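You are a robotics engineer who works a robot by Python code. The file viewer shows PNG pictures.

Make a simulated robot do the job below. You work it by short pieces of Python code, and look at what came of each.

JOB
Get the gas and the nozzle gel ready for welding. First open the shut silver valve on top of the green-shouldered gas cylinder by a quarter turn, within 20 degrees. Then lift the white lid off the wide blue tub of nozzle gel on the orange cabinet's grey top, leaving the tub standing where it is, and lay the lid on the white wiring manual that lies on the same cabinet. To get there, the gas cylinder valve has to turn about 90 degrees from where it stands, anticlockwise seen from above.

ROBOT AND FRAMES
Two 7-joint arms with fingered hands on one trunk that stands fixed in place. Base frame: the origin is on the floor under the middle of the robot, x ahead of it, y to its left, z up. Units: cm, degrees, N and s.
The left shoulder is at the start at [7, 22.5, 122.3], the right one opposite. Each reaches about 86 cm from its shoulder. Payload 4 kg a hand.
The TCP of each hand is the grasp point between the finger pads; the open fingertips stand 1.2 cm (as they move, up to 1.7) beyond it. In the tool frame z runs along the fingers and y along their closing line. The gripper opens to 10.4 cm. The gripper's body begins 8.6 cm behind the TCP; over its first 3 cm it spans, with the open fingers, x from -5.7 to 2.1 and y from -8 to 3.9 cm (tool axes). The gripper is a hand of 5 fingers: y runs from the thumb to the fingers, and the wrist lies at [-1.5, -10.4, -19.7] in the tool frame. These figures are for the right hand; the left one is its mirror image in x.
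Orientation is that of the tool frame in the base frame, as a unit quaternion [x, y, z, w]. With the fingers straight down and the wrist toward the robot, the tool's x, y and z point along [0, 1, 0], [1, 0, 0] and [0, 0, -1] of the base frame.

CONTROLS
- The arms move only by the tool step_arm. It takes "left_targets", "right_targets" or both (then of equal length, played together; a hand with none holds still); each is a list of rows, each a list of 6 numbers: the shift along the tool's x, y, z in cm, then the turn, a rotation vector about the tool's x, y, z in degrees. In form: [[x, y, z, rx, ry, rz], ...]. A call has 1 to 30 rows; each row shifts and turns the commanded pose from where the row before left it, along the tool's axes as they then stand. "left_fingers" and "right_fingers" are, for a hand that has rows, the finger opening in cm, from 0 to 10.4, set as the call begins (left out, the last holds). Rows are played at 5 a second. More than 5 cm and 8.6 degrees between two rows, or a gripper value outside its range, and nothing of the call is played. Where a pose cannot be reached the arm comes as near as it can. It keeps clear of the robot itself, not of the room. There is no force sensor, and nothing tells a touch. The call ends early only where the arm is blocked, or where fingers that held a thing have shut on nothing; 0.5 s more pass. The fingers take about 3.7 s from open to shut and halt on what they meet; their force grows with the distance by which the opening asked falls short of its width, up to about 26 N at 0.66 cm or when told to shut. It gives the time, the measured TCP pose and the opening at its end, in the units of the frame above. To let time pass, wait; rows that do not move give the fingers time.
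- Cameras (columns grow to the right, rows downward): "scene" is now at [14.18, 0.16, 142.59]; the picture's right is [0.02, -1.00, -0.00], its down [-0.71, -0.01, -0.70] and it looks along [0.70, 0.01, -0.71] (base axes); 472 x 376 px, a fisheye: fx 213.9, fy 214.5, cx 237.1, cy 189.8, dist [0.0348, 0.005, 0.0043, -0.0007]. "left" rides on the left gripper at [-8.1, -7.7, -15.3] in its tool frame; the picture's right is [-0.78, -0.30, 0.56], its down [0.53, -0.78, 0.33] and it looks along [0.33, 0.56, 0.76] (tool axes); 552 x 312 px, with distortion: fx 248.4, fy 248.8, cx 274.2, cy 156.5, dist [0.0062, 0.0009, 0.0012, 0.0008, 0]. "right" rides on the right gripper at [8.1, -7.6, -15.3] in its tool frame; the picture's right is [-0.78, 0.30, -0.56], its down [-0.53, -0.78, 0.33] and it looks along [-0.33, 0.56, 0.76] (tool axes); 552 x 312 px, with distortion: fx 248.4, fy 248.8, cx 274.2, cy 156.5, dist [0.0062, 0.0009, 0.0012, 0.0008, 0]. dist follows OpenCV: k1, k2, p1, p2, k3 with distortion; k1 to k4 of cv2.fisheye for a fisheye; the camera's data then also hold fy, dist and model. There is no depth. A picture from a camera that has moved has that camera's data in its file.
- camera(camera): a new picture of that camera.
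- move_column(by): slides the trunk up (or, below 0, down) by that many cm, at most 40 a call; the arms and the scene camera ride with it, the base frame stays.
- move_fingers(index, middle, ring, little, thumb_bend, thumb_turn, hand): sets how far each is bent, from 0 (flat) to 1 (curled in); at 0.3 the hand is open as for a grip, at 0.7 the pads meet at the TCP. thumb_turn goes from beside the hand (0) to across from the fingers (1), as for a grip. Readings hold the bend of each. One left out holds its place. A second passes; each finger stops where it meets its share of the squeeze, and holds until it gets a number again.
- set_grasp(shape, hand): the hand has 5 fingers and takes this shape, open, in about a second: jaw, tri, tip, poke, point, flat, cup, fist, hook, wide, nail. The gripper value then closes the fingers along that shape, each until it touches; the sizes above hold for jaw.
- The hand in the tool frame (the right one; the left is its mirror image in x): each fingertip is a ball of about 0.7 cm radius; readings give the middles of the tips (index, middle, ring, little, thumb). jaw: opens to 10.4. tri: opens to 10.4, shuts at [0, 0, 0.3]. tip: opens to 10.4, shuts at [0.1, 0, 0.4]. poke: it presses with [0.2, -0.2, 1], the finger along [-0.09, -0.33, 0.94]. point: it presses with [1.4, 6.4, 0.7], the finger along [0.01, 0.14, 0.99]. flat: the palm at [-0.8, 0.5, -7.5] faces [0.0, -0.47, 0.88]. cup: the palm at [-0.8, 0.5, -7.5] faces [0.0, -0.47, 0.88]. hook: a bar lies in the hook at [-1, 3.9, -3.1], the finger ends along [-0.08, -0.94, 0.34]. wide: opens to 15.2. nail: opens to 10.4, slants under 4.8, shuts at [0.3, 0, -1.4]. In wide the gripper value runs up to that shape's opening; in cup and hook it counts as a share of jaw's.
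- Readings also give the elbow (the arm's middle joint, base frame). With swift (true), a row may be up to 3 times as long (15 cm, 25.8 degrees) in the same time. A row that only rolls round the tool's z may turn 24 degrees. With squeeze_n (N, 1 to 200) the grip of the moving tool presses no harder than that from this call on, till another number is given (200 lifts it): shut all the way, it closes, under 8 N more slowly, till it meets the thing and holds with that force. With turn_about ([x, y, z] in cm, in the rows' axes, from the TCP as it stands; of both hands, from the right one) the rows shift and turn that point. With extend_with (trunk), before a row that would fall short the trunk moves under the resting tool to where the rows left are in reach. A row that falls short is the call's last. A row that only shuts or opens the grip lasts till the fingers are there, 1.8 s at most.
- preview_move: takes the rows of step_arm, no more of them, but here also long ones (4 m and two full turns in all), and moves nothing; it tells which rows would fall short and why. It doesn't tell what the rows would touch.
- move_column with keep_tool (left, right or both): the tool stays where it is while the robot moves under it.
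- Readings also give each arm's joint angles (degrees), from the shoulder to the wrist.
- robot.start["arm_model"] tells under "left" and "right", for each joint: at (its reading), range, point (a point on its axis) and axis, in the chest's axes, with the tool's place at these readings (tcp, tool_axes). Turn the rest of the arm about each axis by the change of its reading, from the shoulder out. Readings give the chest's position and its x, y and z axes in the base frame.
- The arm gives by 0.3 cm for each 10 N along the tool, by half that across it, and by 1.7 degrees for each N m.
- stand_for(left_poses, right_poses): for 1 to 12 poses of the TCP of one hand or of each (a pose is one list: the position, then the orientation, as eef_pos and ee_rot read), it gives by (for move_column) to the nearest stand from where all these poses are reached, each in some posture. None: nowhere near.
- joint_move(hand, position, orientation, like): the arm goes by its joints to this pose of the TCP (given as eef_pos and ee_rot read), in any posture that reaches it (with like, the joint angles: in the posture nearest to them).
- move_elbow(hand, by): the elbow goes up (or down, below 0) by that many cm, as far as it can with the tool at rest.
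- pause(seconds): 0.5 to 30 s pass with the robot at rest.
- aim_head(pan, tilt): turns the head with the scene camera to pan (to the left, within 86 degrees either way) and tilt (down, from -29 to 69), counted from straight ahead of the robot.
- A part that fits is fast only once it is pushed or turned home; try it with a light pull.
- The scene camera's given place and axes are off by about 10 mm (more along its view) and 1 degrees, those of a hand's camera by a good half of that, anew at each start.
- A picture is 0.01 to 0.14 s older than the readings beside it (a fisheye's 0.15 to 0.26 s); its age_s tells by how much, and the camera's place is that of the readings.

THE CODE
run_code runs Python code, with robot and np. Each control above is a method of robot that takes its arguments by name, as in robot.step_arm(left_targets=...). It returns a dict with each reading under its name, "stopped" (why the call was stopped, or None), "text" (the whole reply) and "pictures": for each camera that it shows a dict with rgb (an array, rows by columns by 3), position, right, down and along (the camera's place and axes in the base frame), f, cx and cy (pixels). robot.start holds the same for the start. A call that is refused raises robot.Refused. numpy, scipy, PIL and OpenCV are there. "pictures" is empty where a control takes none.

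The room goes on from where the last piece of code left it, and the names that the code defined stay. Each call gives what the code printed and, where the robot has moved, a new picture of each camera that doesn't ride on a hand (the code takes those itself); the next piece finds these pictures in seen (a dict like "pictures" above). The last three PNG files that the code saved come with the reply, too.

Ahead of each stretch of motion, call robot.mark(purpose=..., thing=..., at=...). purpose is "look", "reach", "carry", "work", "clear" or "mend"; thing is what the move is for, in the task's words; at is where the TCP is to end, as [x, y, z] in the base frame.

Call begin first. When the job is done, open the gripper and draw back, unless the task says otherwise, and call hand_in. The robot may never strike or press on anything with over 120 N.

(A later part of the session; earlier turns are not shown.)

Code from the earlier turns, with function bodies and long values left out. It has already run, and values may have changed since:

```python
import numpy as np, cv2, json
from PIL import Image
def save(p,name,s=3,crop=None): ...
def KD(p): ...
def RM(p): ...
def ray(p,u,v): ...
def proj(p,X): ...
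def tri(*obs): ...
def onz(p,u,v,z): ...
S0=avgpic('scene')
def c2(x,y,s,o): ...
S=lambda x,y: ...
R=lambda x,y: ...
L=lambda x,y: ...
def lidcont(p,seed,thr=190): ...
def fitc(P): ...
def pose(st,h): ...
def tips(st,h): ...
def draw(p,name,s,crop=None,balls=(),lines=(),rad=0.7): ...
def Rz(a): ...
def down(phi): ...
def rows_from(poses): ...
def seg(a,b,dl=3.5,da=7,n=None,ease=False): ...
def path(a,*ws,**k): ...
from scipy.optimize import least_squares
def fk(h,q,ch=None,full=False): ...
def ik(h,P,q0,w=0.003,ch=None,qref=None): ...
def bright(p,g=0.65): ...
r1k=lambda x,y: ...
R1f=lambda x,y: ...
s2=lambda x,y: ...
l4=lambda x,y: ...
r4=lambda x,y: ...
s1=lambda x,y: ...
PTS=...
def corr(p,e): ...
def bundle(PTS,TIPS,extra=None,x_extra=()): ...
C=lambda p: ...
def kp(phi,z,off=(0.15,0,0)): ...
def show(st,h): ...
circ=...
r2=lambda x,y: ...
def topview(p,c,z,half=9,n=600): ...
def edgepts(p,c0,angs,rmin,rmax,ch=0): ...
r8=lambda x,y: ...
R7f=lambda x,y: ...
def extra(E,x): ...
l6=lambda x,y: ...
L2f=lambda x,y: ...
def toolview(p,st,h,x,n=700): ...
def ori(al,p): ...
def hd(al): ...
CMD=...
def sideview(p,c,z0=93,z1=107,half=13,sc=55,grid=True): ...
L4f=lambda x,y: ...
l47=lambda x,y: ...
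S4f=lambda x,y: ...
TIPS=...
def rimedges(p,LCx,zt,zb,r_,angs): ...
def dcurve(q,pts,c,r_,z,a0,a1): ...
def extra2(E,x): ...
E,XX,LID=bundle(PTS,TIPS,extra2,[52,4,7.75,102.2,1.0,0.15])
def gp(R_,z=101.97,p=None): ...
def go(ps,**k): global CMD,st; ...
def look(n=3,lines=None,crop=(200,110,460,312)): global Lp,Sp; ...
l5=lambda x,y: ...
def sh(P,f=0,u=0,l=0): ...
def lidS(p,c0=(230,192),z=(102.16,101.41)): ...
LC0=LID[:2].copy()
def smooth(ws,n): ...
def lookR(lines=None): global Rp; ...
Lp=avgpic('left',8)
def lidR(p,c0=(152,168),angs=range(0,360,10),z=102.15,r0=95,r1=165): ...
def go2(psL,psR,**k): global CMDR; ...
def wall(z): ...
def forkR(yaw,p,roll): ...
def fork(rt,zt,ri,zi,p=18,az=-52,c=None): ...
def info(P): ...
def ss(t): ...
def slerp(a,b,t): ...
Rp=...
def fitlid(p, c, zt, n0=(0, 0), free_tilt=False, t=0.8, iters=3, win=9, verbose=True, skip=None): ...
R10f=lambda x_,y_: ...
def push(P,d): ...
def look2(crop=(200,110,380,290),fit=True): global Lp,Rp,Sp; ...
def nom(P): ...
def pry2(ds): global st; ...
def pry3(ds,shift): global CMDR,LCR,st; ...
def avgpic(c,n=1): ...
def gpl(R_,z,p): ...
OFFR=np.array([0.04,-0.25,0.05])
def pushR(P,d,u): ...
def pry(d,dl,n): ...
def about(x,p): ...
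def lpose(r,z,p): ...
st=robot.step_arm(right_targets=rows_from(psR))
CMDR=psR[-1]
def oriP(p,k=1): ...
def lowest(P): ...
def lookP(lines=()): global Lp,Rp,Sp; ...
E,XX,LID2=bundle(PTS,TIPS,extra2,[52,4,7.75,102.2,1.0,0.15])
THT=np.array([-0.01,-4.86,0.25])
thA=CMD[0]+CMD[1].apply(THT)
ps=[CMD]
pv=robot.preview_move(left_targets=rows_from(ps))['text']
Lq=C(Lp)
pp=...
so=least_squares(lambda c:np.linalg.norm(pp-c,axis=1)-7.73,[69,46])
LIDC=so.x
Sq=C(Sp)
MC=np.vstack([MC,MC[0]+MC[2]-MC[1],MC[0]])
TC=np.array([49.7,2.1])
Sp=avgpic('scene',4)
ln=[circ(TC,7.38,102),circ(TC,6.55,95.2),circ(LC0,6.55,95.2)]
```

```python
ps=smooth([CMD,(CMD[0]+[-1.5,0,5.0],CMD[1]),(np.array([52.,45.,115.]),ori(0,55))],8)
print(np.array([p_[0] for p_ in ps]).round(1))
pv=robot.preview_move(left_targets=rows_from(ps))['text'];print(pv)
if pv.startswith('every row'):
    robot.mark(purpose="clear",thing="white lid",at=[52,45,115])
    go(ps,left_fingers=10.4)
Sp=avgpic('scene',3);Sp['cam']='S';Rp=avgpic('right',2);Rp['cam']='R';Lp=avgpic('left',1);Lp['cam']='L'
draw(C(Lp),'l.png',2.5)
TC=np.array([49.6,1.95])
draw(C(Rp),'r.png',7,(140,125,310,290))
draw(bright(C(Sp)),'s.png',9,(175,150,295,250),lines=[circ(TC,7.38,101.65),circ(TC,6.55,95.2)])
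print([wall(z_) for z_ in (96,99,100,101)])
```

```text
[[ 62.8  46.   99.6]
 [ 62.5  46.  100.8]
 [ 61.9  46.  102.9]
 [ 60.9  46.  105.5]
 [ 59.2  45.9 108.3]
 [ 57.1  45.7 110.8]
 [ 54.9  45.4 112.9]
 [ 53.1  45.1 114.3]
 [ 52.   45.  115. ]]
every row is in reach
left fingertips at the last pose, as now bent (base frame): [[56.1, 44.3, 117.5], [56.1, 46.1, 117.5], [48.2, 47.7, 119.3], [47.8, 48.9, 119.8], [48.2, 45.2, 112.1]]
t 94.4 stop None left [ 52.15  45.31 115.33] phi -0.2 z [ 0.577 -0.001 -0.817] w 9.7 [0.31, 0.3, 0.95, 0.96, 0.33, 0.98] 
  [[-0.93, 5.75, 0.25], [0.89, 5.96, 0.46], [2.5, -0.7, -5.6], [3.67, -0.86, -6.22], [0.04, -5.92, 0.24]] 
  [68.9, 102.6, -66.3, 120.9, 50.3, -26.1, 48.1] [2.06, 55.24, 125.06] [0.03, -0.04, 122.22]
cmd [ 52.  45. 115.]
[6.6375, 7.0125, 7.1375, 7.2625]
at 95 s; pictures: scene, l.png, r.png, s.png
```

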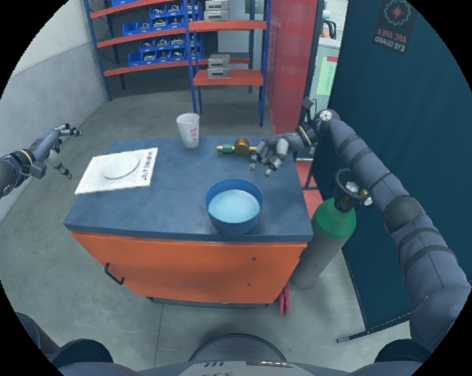

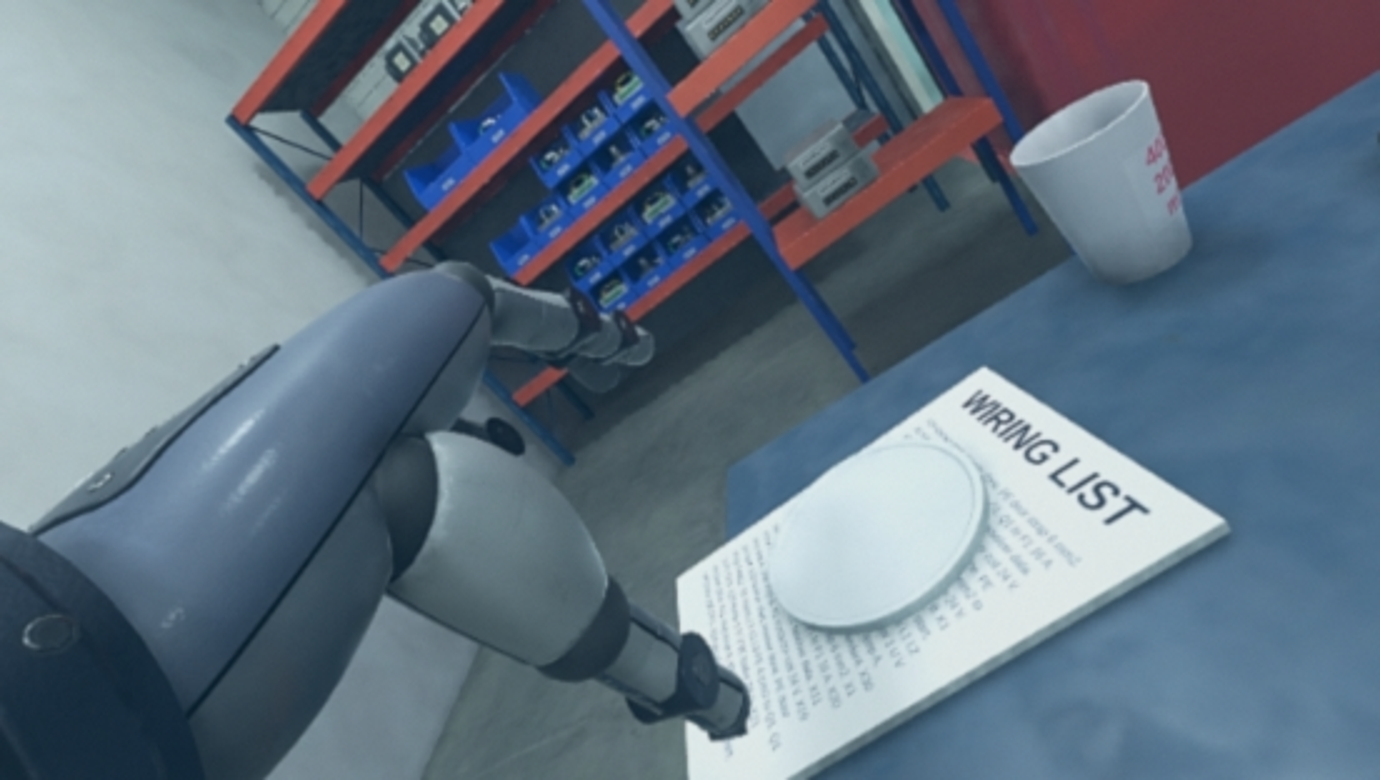

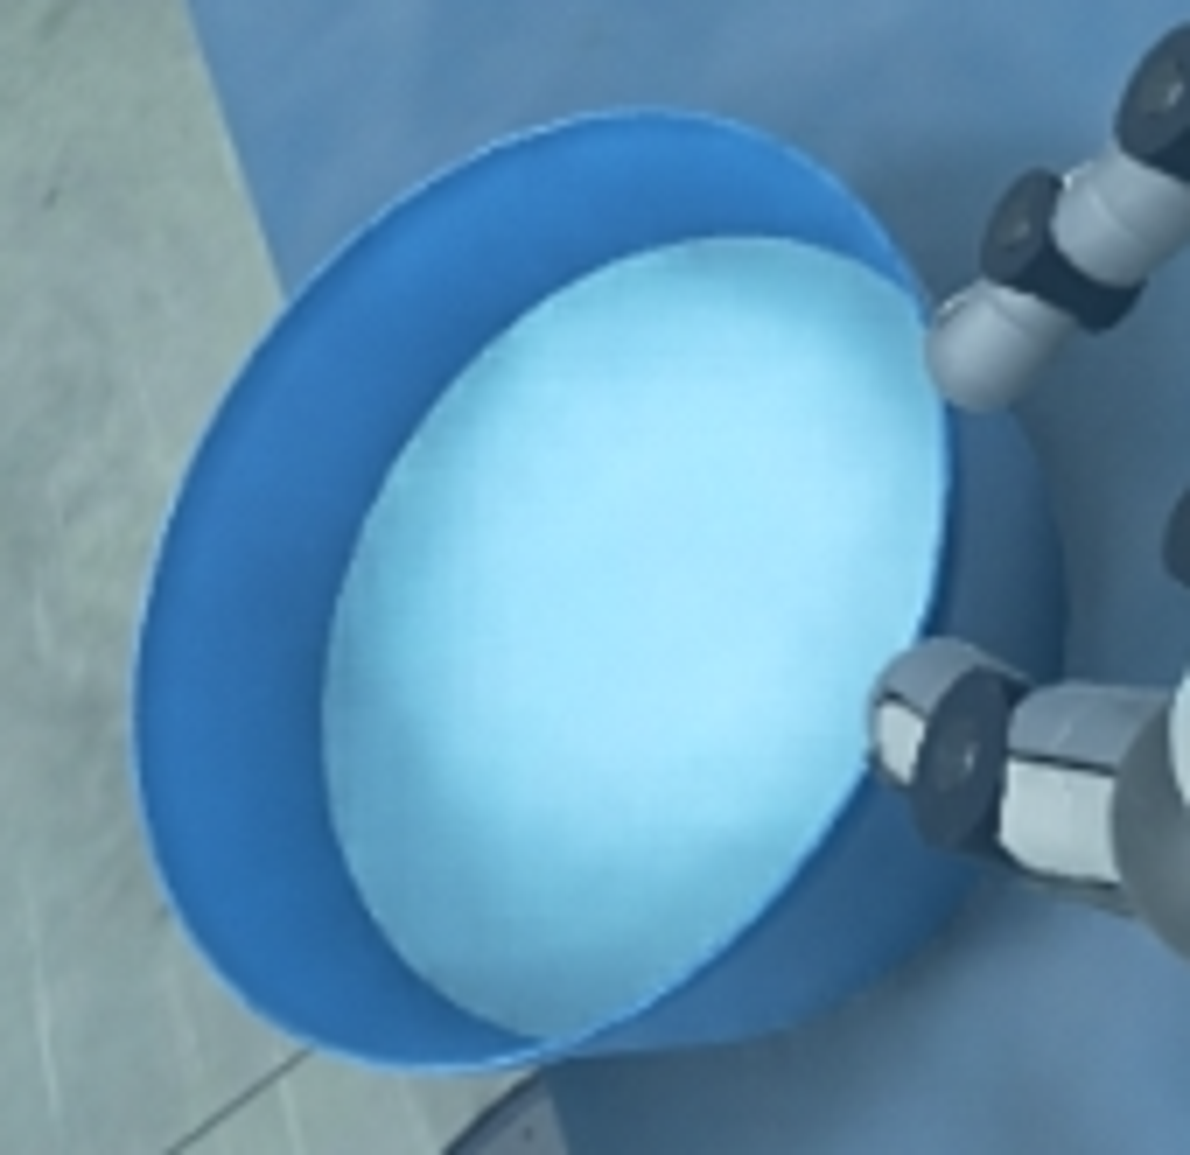

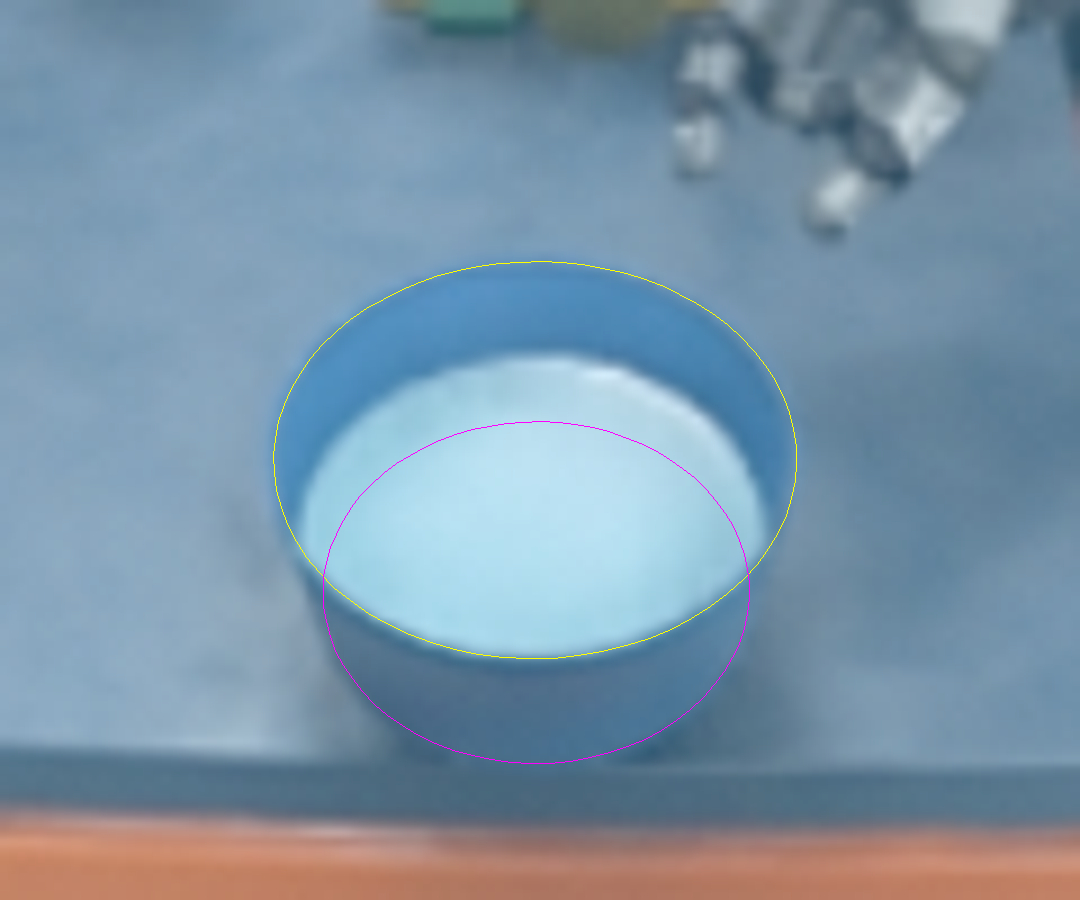

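```python
Rq=C(Rp);Sq=C(Sp)
rimR=[(140+x/7-.5,125+y/7-.5) for x,y in [(132,700),(165,500),(283,303),(450,163),(650,104),(800,150),(900,255),(953,450),(930,620),(800,880),(650,1005),(440,1076),(300,1045),(175,910)]]
rimS=[(175+x/9-.5,150+y/9-.5) for x,y in [(270,455),(535,259),(799,455),(535,663),(350,313),(720,313)]]
def frim(x,obs): return np.array([np.linalg.norm(onz(q_,u_,v_,x[2])[:2]-x[:2])-x[3] for q_,pp_ in obs for u_,v_ in pp_])
so=least_squares(frim,[49.6,2,101.7,7.4],args=([(Rq,rimR),(Sq,rimS)],));print(so.x.round(2),so.fun.round(2))
TC=so.x[:2].copy();RIM=so.x[2:].copy()
dv=LC0[:2]-TC;DIST=np.linalg.norm(dv);AZ=np.degrees(np.arctan2(dv[1],dv[0]));print(DIST,AZ)
show(st,'right');tR=np.array([[0.9,2.03,0.37],[-0.03,-2.15,0.33]])
print(tips(st,'right').round(2))
def forkpose(az,rad,z,yaw,p):
    R_=forkR(yaw,p,103.);m=np.r_[TC+rad*np.array([np.cos(np.radians(az)),np.sin(np.radians(az))]),z]
    return (m-R_.apply(tR.mean(0))-OFFR,R_)
for p_ in (32,45,55):
    P_=forkpose(AZ+180,9.0,99.3,AZ,p_);print(p_,(P_[0]+OFFR+P_[1].apply(tR)).round(2))
    ps=smooth([CMDR,forkpose(275,11.5,104,95,(32+p_)/2),forkpose(238,11,100.8,56,p_),P_],18)
    print(robot.preview_move(right_targets=rows_from(ps))['text'])
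```

```text
[ 49.77   2.08 101.57   7.48] [-0.1   0.13  0.07  0.02  0.05 -0.04 -0.03  0.01 -0.02  0.04 -0.07 -0.05
 -0.07 -0.13 -0.1  -0.07  0.11  0.16 -0.03  0.13]
2.6796580301222184 44.78201412226837
t 94.4 stop None right [ 56.74  -4.89 105.26] phi 46.5 z [-0.694  0.489 -0.529] w 2.74 [0.59, 0.93, 0.95, 0.96, 0.6, 1.0] 
  [[0.9, 2.03, 0.37], [-0.89, -1.31, -4.53], [-2.48, -0.7, -5.57], [-3.69, -0.72, -6.16], [-0.03, -2.15, 0.33]] 
  [66.7, 24.6, -52.3, 61.7, 111.1, -83.8, 9.6] [35.5, -35.05, 111.44] [0.03, -0.04, 122.22]
[[ 57.61  -2.81 105.34]
 [ 59.24  -8.49 107.23]
 [ 60.79  -9.38 106.34]
 [ 61.5  -10.3  105.66]
 [ 55.08  -6.26 105.55]]
32 [[44.9  -5.77 99.27]
 [41.87 -2.74 99.33]]
right hand would fall short: row 12, 13, 14 (row 12: joint 4 at its end (1 is at the shoulder); short by 0.3 cm and 1.0 degrees; another posture of the arm reaches the last pose; with extend_with the robot looks for a place from which the rows are in reach)
right fingertips at the last pose, as now bent (base frame): [[44.9, -5.6, 99.3], [39.0, -6.3, 101.1], [37.9, -7.7, 100.2], [36.8, -8.2, 99.6], [41.9, -2.6, 99.4]]
45 [[44.89 -5.78 99.27]
 [41.88 -2.74 99.33]]
every row is in reach
right fingertips at the last pose, as now bent (base frame): [[44.9, -5.6, 99.3], [39.4, -5.9, 102.1], [38.2, -7.4, 101.6], [37.0, -8.1, 101.3], [41.9, -2.6, 99.4]]
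55 [[44.89 -5.78 99.27]
 [41.88 -2.74 99.33]]
every row is in reach
right fingertips at the last pose, as now bent (base frame): [[44.9, -5.6, 99.3], [39.8, -5.6, 102.8], [38.5, -7.1, 102.6], [37.3, -7.8, 102.5], [41.9, -2.6, 99.4]]
at 98 s; pictures: scene
```

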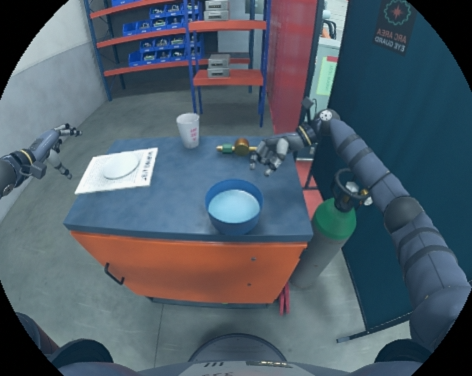

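```python
PP=48
P_=forkpose(AZ+180,9.0,99.2,AZ,PP)
ps=smooth([CMDR,forkpose(275,10.5,103.6,95,40),forkpose(238,10.2,100.5,56,PP),P_],18)
allt=np.array([[0.9, 2.03, 0.37], [-0.89, -1.31, -4.53], [-2.48, -0.7, -5.57], [-3.69, -0.72, -6.16], [-0.03, -2.15, 0.33],[-1,1.5,-2.5],[-2.8,2,-3.5],[-4.5,1.5,-4.5]])
for p_ in ps:
    X_=p_[0]+OFFR+p_[1].apply(allt);print(p_[0].round(1),np.linalg.norm(X_[:,:2]-TC,axis=1).min().round(1),X_[:,2].min().round(1))
rw=np.array(rows_from(ps));print(np.linalg.norm(rw[:,3:],axis=1).round(1))
pv=robot.preview_move(right_targets=rows_from(ps))['text'];print(pv)
def goR(ps,**k):
    global st,CMDR
    st=robot.step_arm(right_targets=rows_from(ps),**k);CMDR=ps[-1];show(st,'right');print('cmdR',CMDR[0].round(2))
if pv.startswith('every row') and np.linalg.norm(rw[:,3:],axis=1).max()<8.6:
    robot.mark(purpose="mend",thing="blue tub of nozzle gel, back to its place",at=[float(x) for x in P_[0].round(1)])
    goR(ps)
    Sp=avgpic('scene',1);Sp['cam']='S';Rp=avgpic('right',1);Rp['cam']='R'
    ln=[circ(TC,RIM[1],RIM[0]),circ(TC,6.55,95.2),circ(LC0,6.55,95.2)]
    draw(C(Rp),'r.png',2.5,lines=ln);draw(bright(C(Sp)),'s.png',9,(175,160,295,260),lines=ln)
```

```text
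[ 56.6  -4.7 105.1] 9.2 103.5
[ 56.4  -5.1 105.1] 9.3 103.5
[ 55.9  -5.5 105. ] 9.4 103.5
[ 55.3  -6.2 104.9] 9.6 103.5
[ 54.6  -6.8 104.7] 9.8 103.4
[ 53.7  -7.5 104.4] 10.1 103.3
[ 52.8  -8.1 104.1] 10.4 103.2
[ 51.7  -8.5 103.8] 10.6 103.0
[ 50.5  -8.7 103.4] 10.7 102.7
[ 49.2  -8.6 102.9] 10.5 102.4
[ 47.8  -8.3 102.4] 10.4 102.1
[ 46.4  -8.  101.8] 10.4 101.7
[ 45.3  -7.5 101.2] 10.4 101.3
[ 44.4  -7.1 100.7] 10.4 100.8
[ 43.8  -6.6 100.3] 10.3 100.3
[43.4 -5.9 99.9] 10.0 99.9
[43.2 -5.3 99.5] 9.7 99.6
[43.  -4.7 99.3] 9.4 99.3
[42.9 -4.4 99.1] 9.3 99.2
[2.6 4.  5.3 6.5 7.3 7.9 8.2 8.2 8.1 7.9 7.4 6.6 5.7 4.6 3.7 2.8 2.  1.2]
every row is in reach
right fingertips at the last pose, as now bent (base frame): [[44.9, -5.6, 99.2], [39.5, -5.9, 102.2], [38.3, -7.4, 101.8], [37.1, -8.0, 101.6], [41.9, -2.6, 99.3]]
t 104.0 stop None right [43.11 -4.29 99.31] phi -55.2 z [ 0.479  0.472 -0.74 ] w 2.74 [0.59, 0.93, 0.95, 0.96, 0.6, 1.0] 
  [[0.9, 2.03, 0.37], [-0.89, -1.31, -4.53], [-2.48, -0.7, -5.57], [-3.69, -0.72, -6.16], [-0.03, -2.15, 0.33]] 
  [69.8, 26.6, -91.3, 137.6, 25.1, -115.1, 169.7] [35.67, -35.3, 111.88] [0.04, 0.0, 122.26]
cmdR [42.92 -4.37 99.12]
at 105 s; pictures: scene, r.png, s.png
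```

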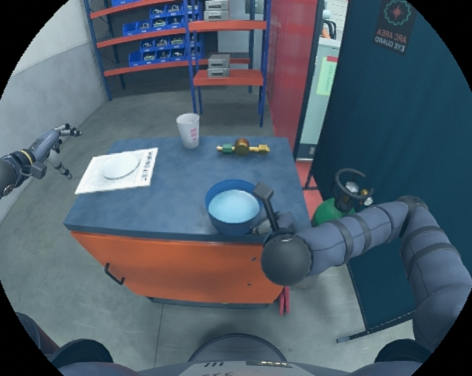

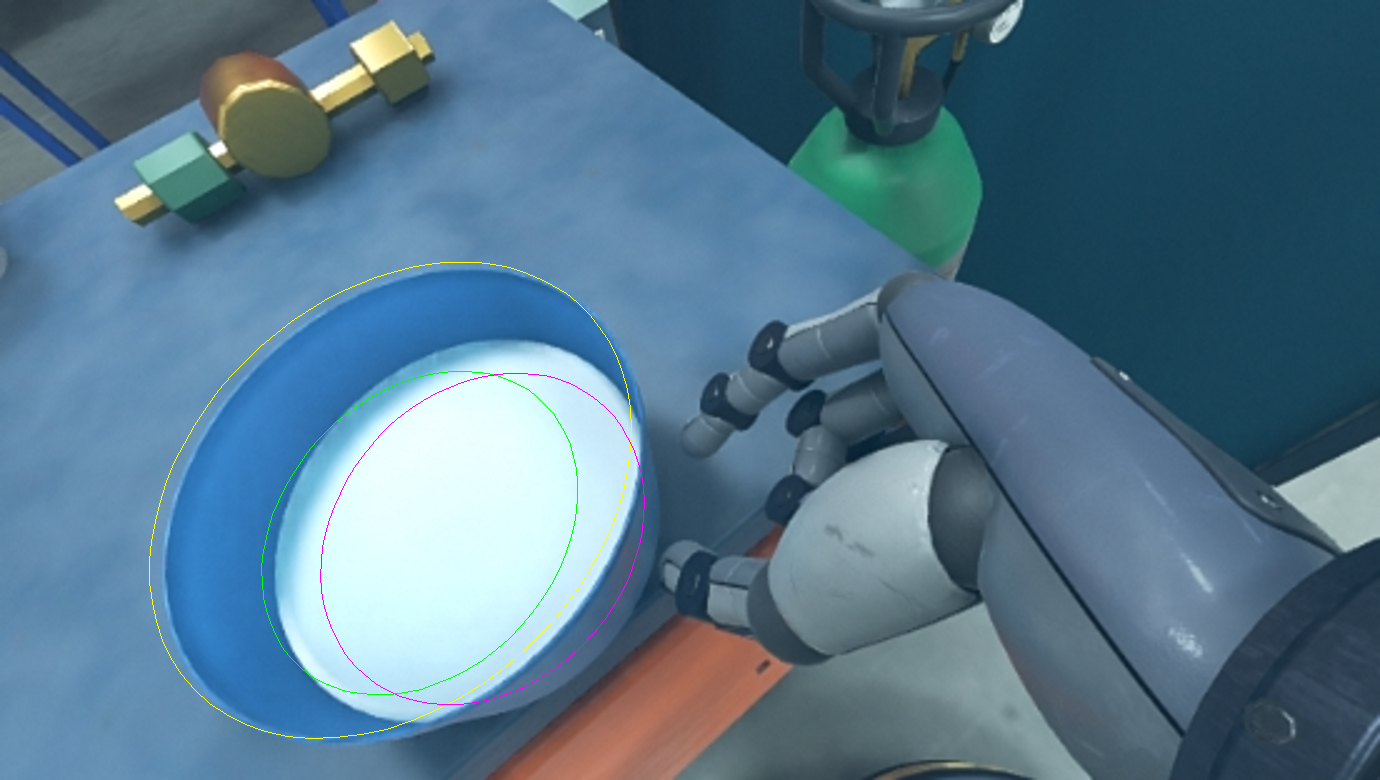

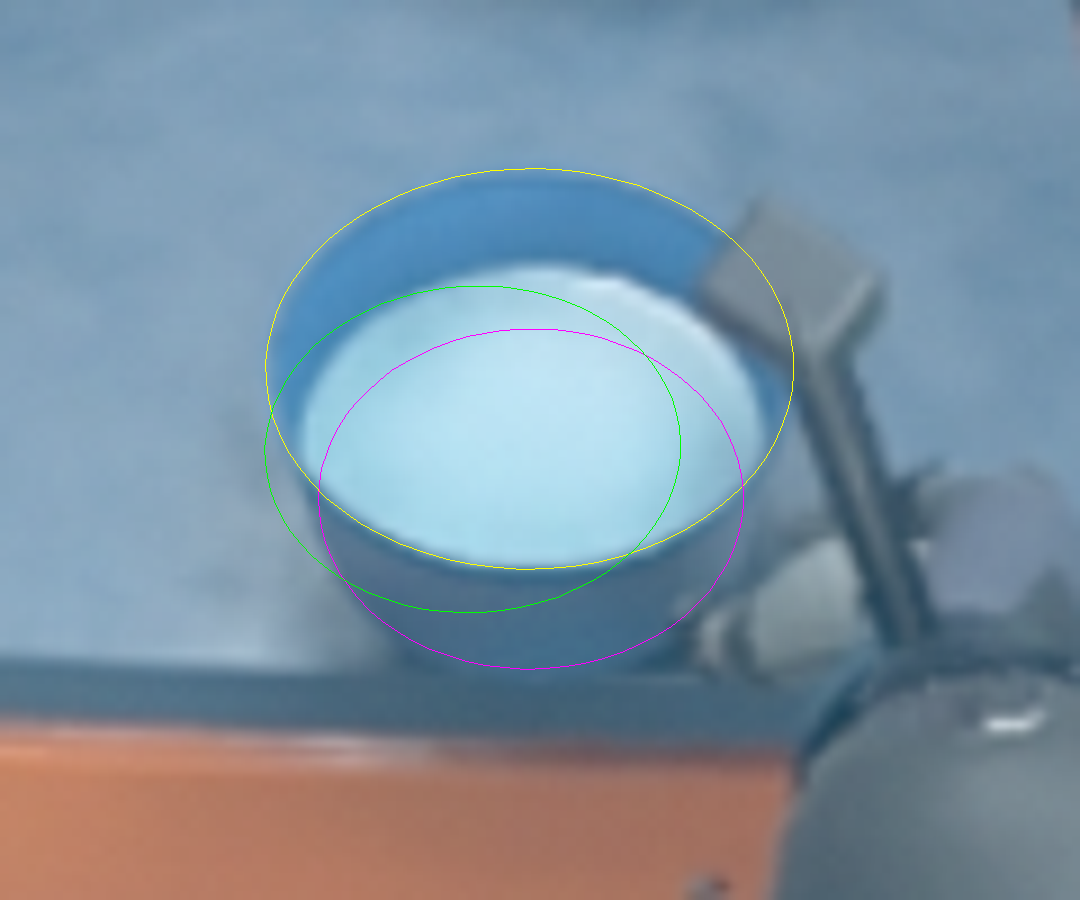

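```python
Rq=C(Rp)
rimR=[(x/2.5-.5,y/2.5-.5) for x,y in [(161,570),(200,440),(300,325),(470,264),(580,305),(645,430),(610,565),(520,672),(340,745),(215,695)]]
so=least_squares(frim,[49.6,2,101.7,7.4],args=([(Rq,rimR),(Sq,rimS)],));print(so.x.round(2),so.fun.round(2))
TC1=(so.x[:2]+TC)/2
dv=LC0[:2]-TC1;dv/=np.linalg.norm(dv)
mid=tips(st,'right')[[0,4]].mean(0);goal=LC0[:2]-7.6*dv
D_=np.r_[goal-mid[:2],0];print(mid,D_)
ps=[CMDR]+[(CMDR[0]+D_*s_,CMDR[1]) for s_ in (0.1,0.2,0.3,0.41,0.53,0.65,0.77,0.87,0.95,1.0)]
pv=robot.preview_move(right_targets=rows_from(ps))['text'];print(pv)
print([(j_['range']) for j_ in robot.start['arm_model']['right']['joints']] if 'joints' in robot.start['arm_model']['right'] else robot.start['arm_model']['right'].keys())
if pv.startswith('every row'):
    robot.mark(purpose="mend",thing="blue tub of nozzle gel, back to its place",at=[float(x) for x in ps[-1][0].round(1)])
    goR(ps)
    Sp=avgpic('scene',1);Sp['cam']='S';Rp=avgpic('right',1);Rp['cam']='R'
    ln=[circ(LC0,RIM[1],RIM[0]),circ(LC0,6.55,95.2)]
    draw(C(Rp),'r.png',2.5,lines=ln);draw(bright(C(Sp)),'s.png',9,(175,160,295,260),lines=ln)
```

```text
[ 49.79   1.95 101.22   7.61] [-0.04 -0.17 -0.1  -0.03 -0.18  0.1   0.12  0.11  0.11 -0.08 -0.05  0.15
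 -0.11 -0.2   0.2   0.15]
[43.53640298 -3.92631701 99.34521624] [2.8484092 2.4401637 0.       ]
every row is in reach
right fingertips at the last pose, as now bent (base frame): [[47.7, -3.2, 99.2], [42.3, -3.4, 102.2], [41.1, -4.9, 101.8], [39.9, -5.6, 101.6], [44.8, -0.2, 99.3]]
dict_keys(['at', 'range', 'point', 'axis', 'slides', 'tcp', 'tool_axes'])
t 109.0 stop None right [45.8  -2.17 99.24] phi -55.1 z [ 0.476  0.472 -0.742] w 2.75 [0.59, 0.93, 0.95, 0.96, 0.6, 1.0] 
  [[0.9, 2.03, 0.37], [-0.89, -1.31, -4.53], [-2.48, -0.7, -5.57], [-3.69, -0.72, -6.16], [-0.16, -2.09, 0.36]] 
  [70.9, 23.2, -90.3, 130.5, 26.2, -111.8, 167.5] [36.45, -33.58, 112.18] [0.06, -0.1, 122.48]
cmdR [45.77 -1.93 99.12]
at 110 s; pictures: scene, r.png, s.png
```

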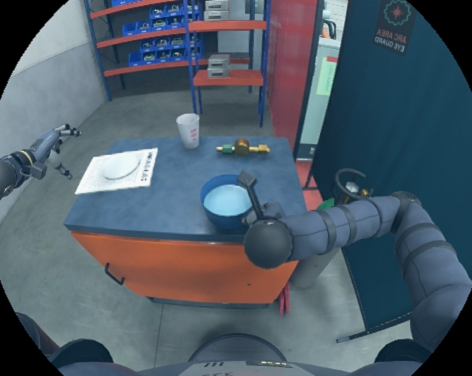

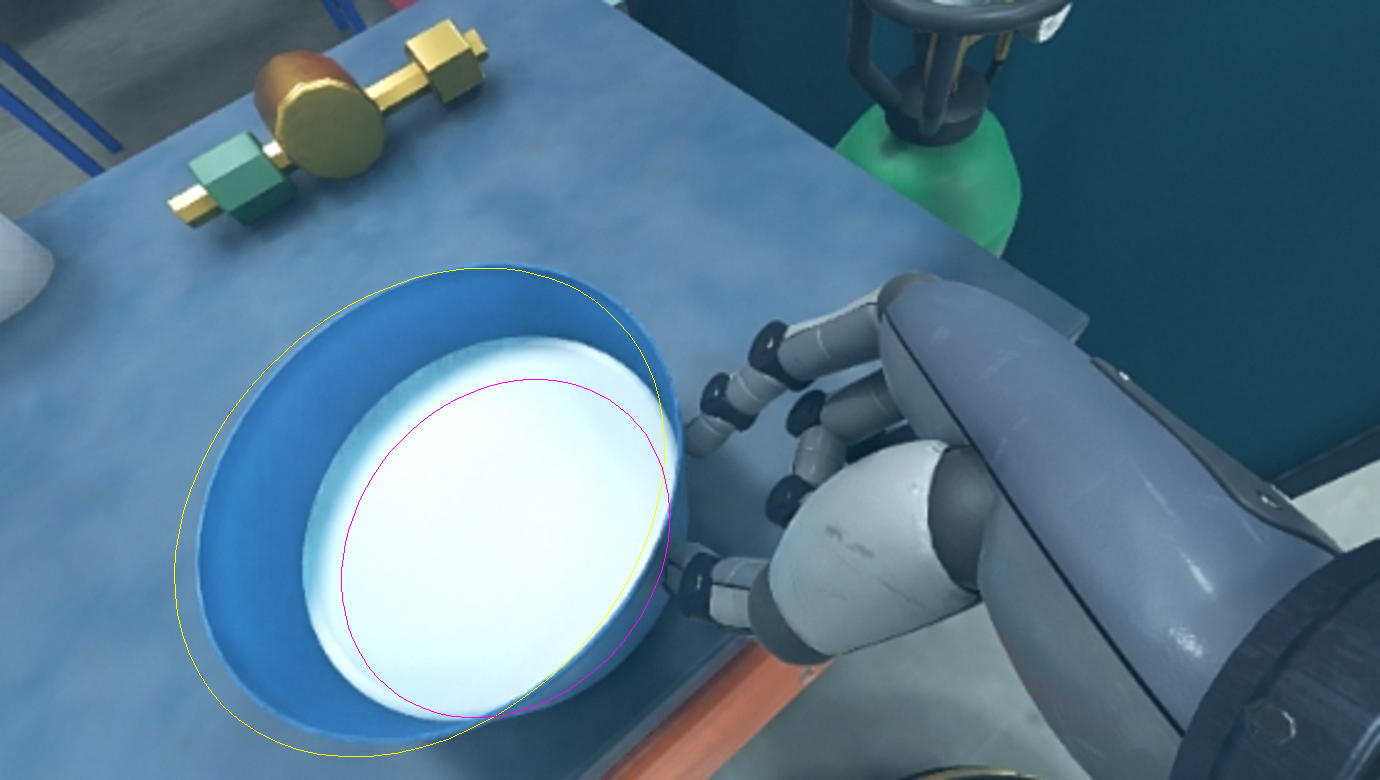

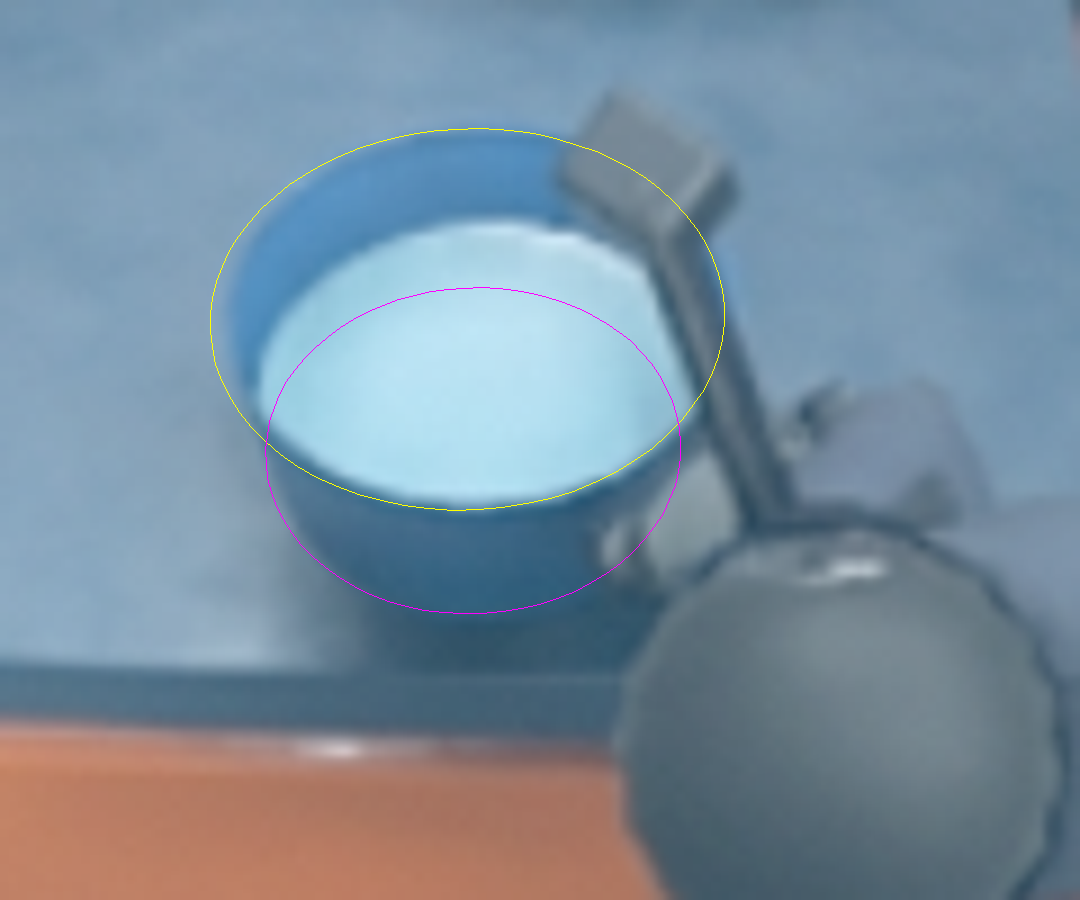

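```python
ps=smooth([CMDR,(CMDR[0]+[-1.6,-2.3,2.0],forkR(AZ+2,PP,103.)),(np.array([46.,-15.,113.]),forkR(62,55,103.))],9)
for p_ in ps:
    X_=p_[0]+OFFR+p_[1].apply(allt);print(p_[0].round(1),np.linalg.norm(X_[:,:2]-[51.7,3.5],axis=1).min().round(1),X_[:,2].min().round(1))
pv=robot.preview_move(right_targets=rows_from(ps))['text'];print(pv)
if pv.startswith('every row'):
    robot.mark(purpose="clear",thing="blue tub of nozzle gel",at=[46,-15,113])
    goR(ps,right_fingers=10.4)
    Sp=avgpic('scene',4);Sp['cam']='S';Rp=avgpic('right',2);Rp['cam']='R'
    ln=[circ(LC0,RIM[1],RIM[0]),circ(LC0,6.55,95.2)]
    draw(C(Rp),'r.png',2.5,lines=ln)
    A_=Image.fromarray(np.vstack([S0['rgb'][95:255,50:400],Sp['rgb'][95:255,50:400]]));A_.resize((1400,1280),Image.BICUBIC).save('s.png')
```

```text
[45.8 -1.9 99.1] 7.9 99.2
[45.2 -2.6 99.7] 8.8 99.7
[ 44.3  -3.8 100.7] 10.2 100.8
[ 44.2  -5.5 102.3] 11.4 102.4
[ 44.2  -7.4 104.3] 12.8 104.3
[ 44.4  -9.5 106.5] 14.4 106.5
[ 44.7 -11.5 108.7] 15.9 108.7
[ 45.2 -13.1 110.6] 17.3 110.7
[ 45.7 -14.3 112.2] 18.2 112.2
[ 46. -15. 113.] 18.7 113.0
every row is in reach
right fingertips at the last pose, as now bent (base frame): [[48.2, -15.7, 113.0], [43.3, -17.2, 116.4], [42.6, -19.0, 116.3], [41.6, -20.0, 116.2], [44.4, -13.7, 113.1]]
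t 114.1 stop None right [ 45.97 -15.12 112.95] phi -39.0 z [ 0.269  0.508 -0.818] w 9.74 [0.31, 0.3, 0.95, 0.96, 0.34, 0.97] 
  [[0.96, 5.71, 0.32], [-0.93, 5.9, 0.39], [-2.48, -0.7, -5.57], [-3.69, -0.72, -6.16], [-0.04, -5.99, 0.19]] 
  [87.4, 57.0, -69.0, 139.3, 61.3, -93.8, 129.9] [26.71, -49.18, 122.2] [0.06, -0.09, 122.43]
cmdR [ 46. -15. 113.]
at 115 s; pictures: scene, r.png, s.png
```

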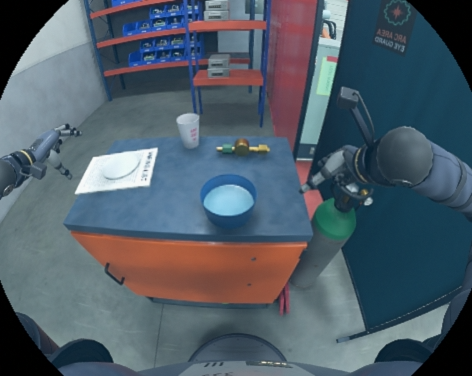

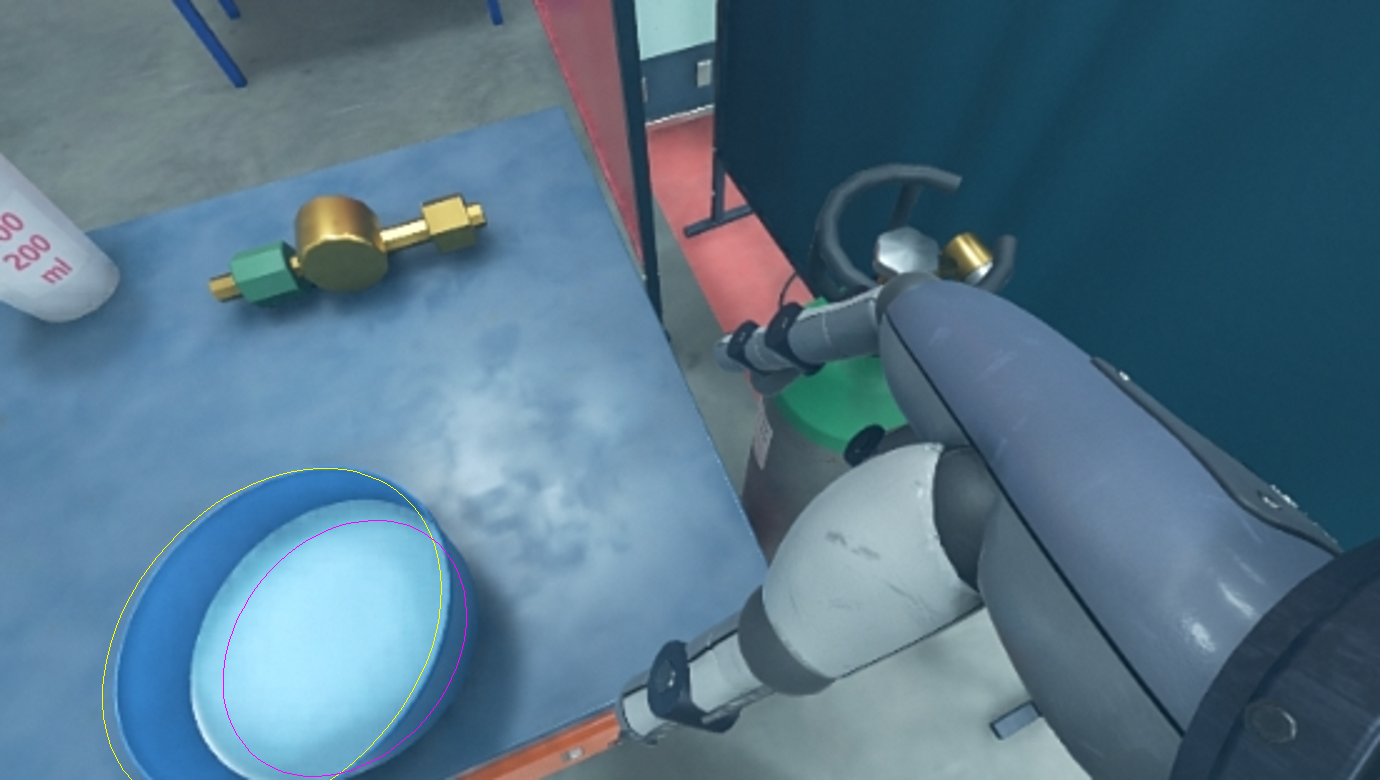

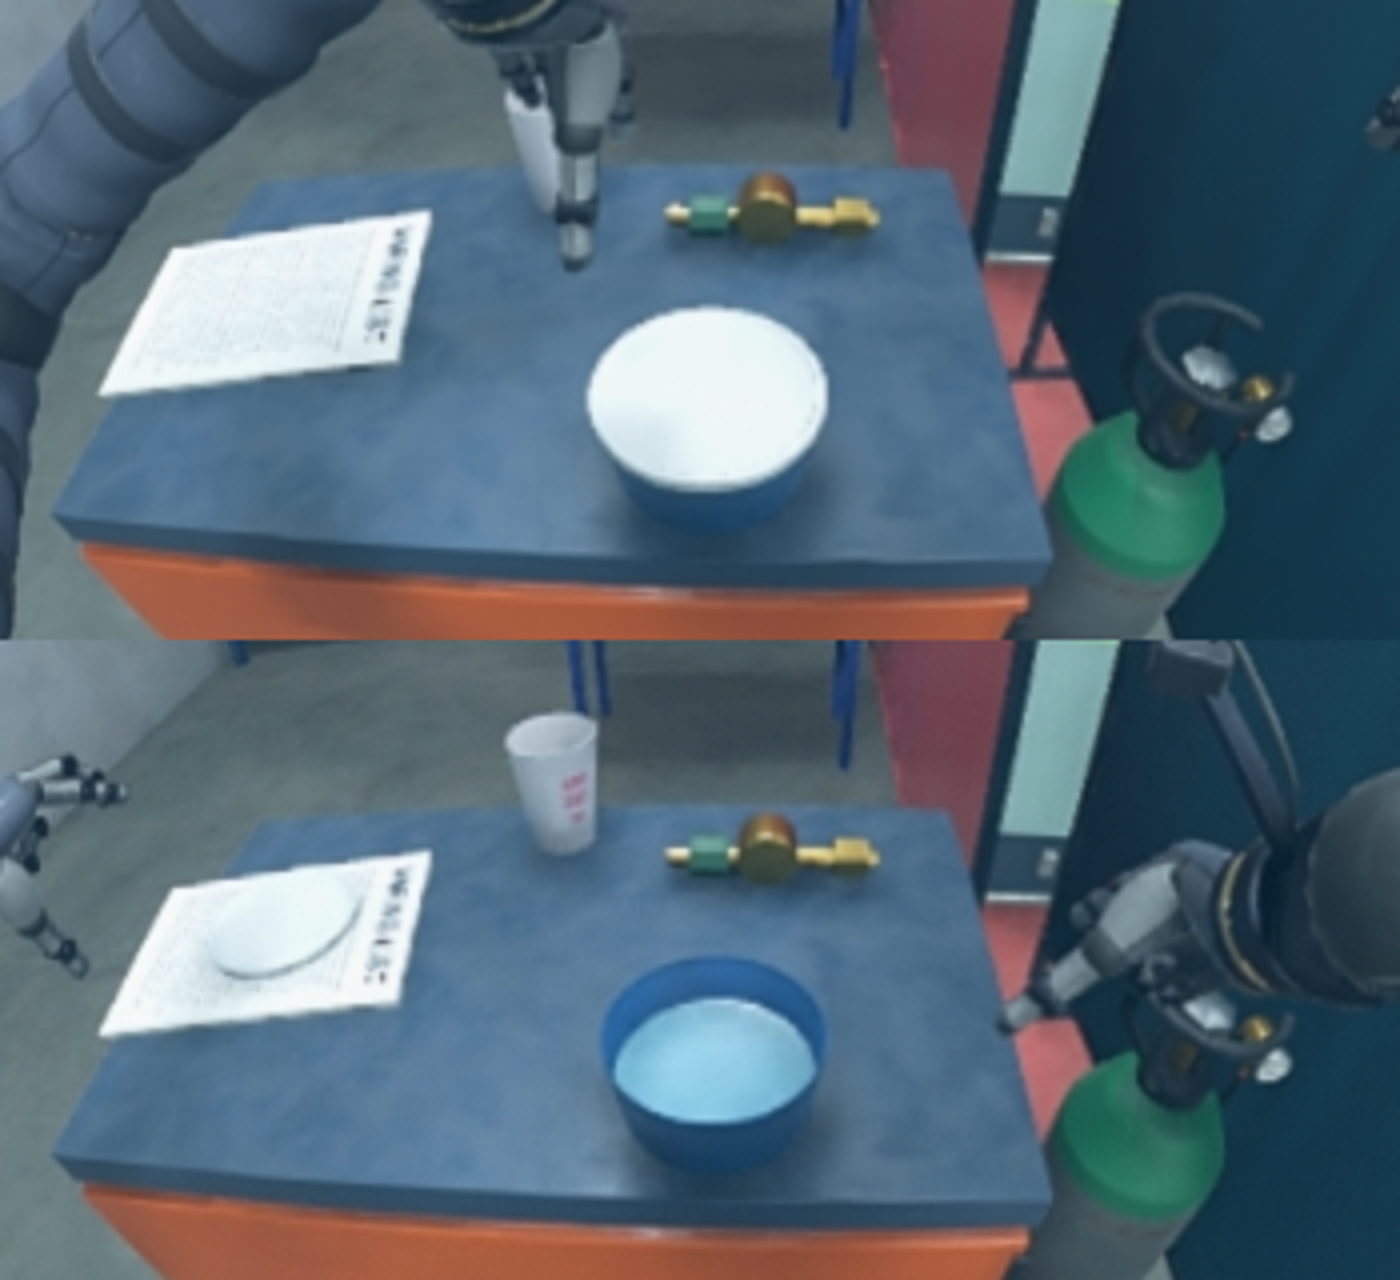

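```python
K_=np.array([67.84,-43.5,88.9])
hexa=lambda a_:np.array([K_+2.95*np.array([np.cos(np.radians(a_+60*i_)),np.sin(np.radians(a_+60*i_)),0]) for i_ in range(7)])
draw(C(Rp),'r.png',14,(330,70,400,130),lines=[hexa(91),hexa(1)])
draw(C(Rp),'r2.png',14,(330,70,400,130))
```

```text
at 115 s; pictures: r.png, r2.png
```

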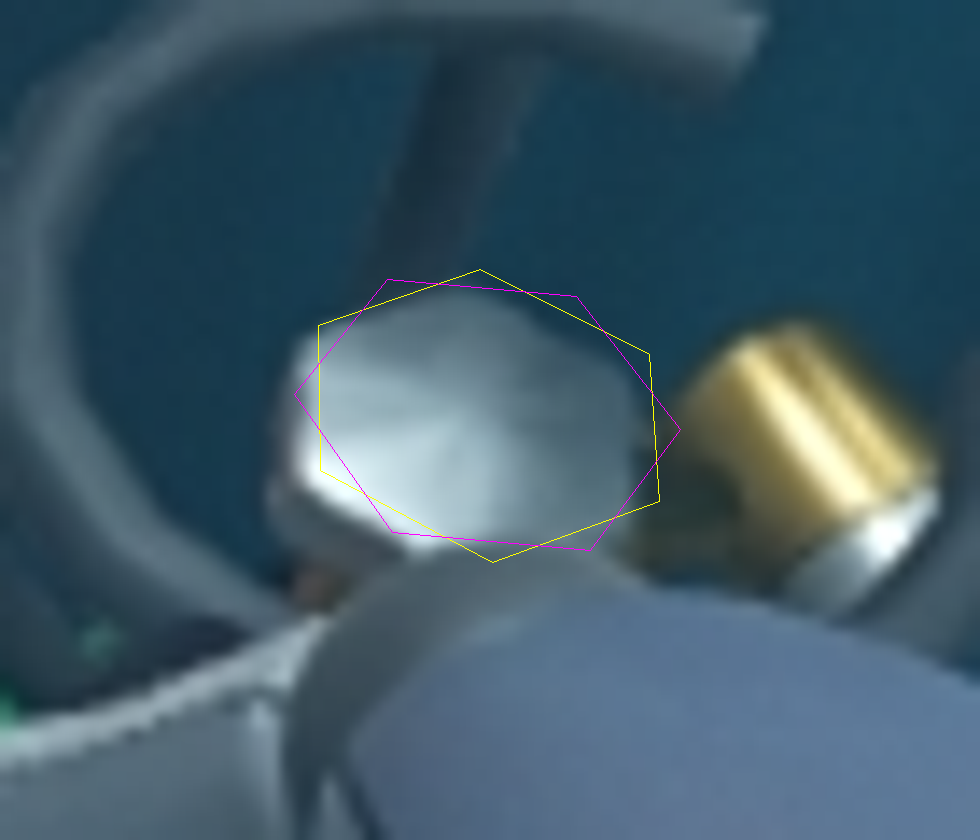

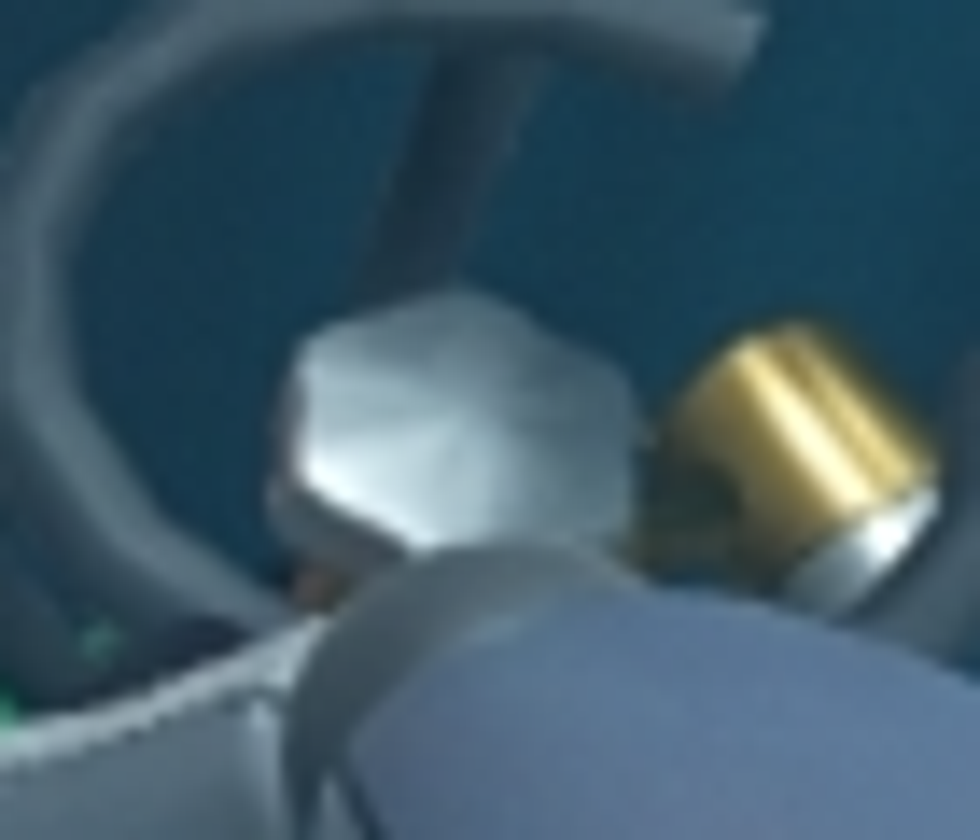

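Request:
hand_in()

```text
Handed in.
```

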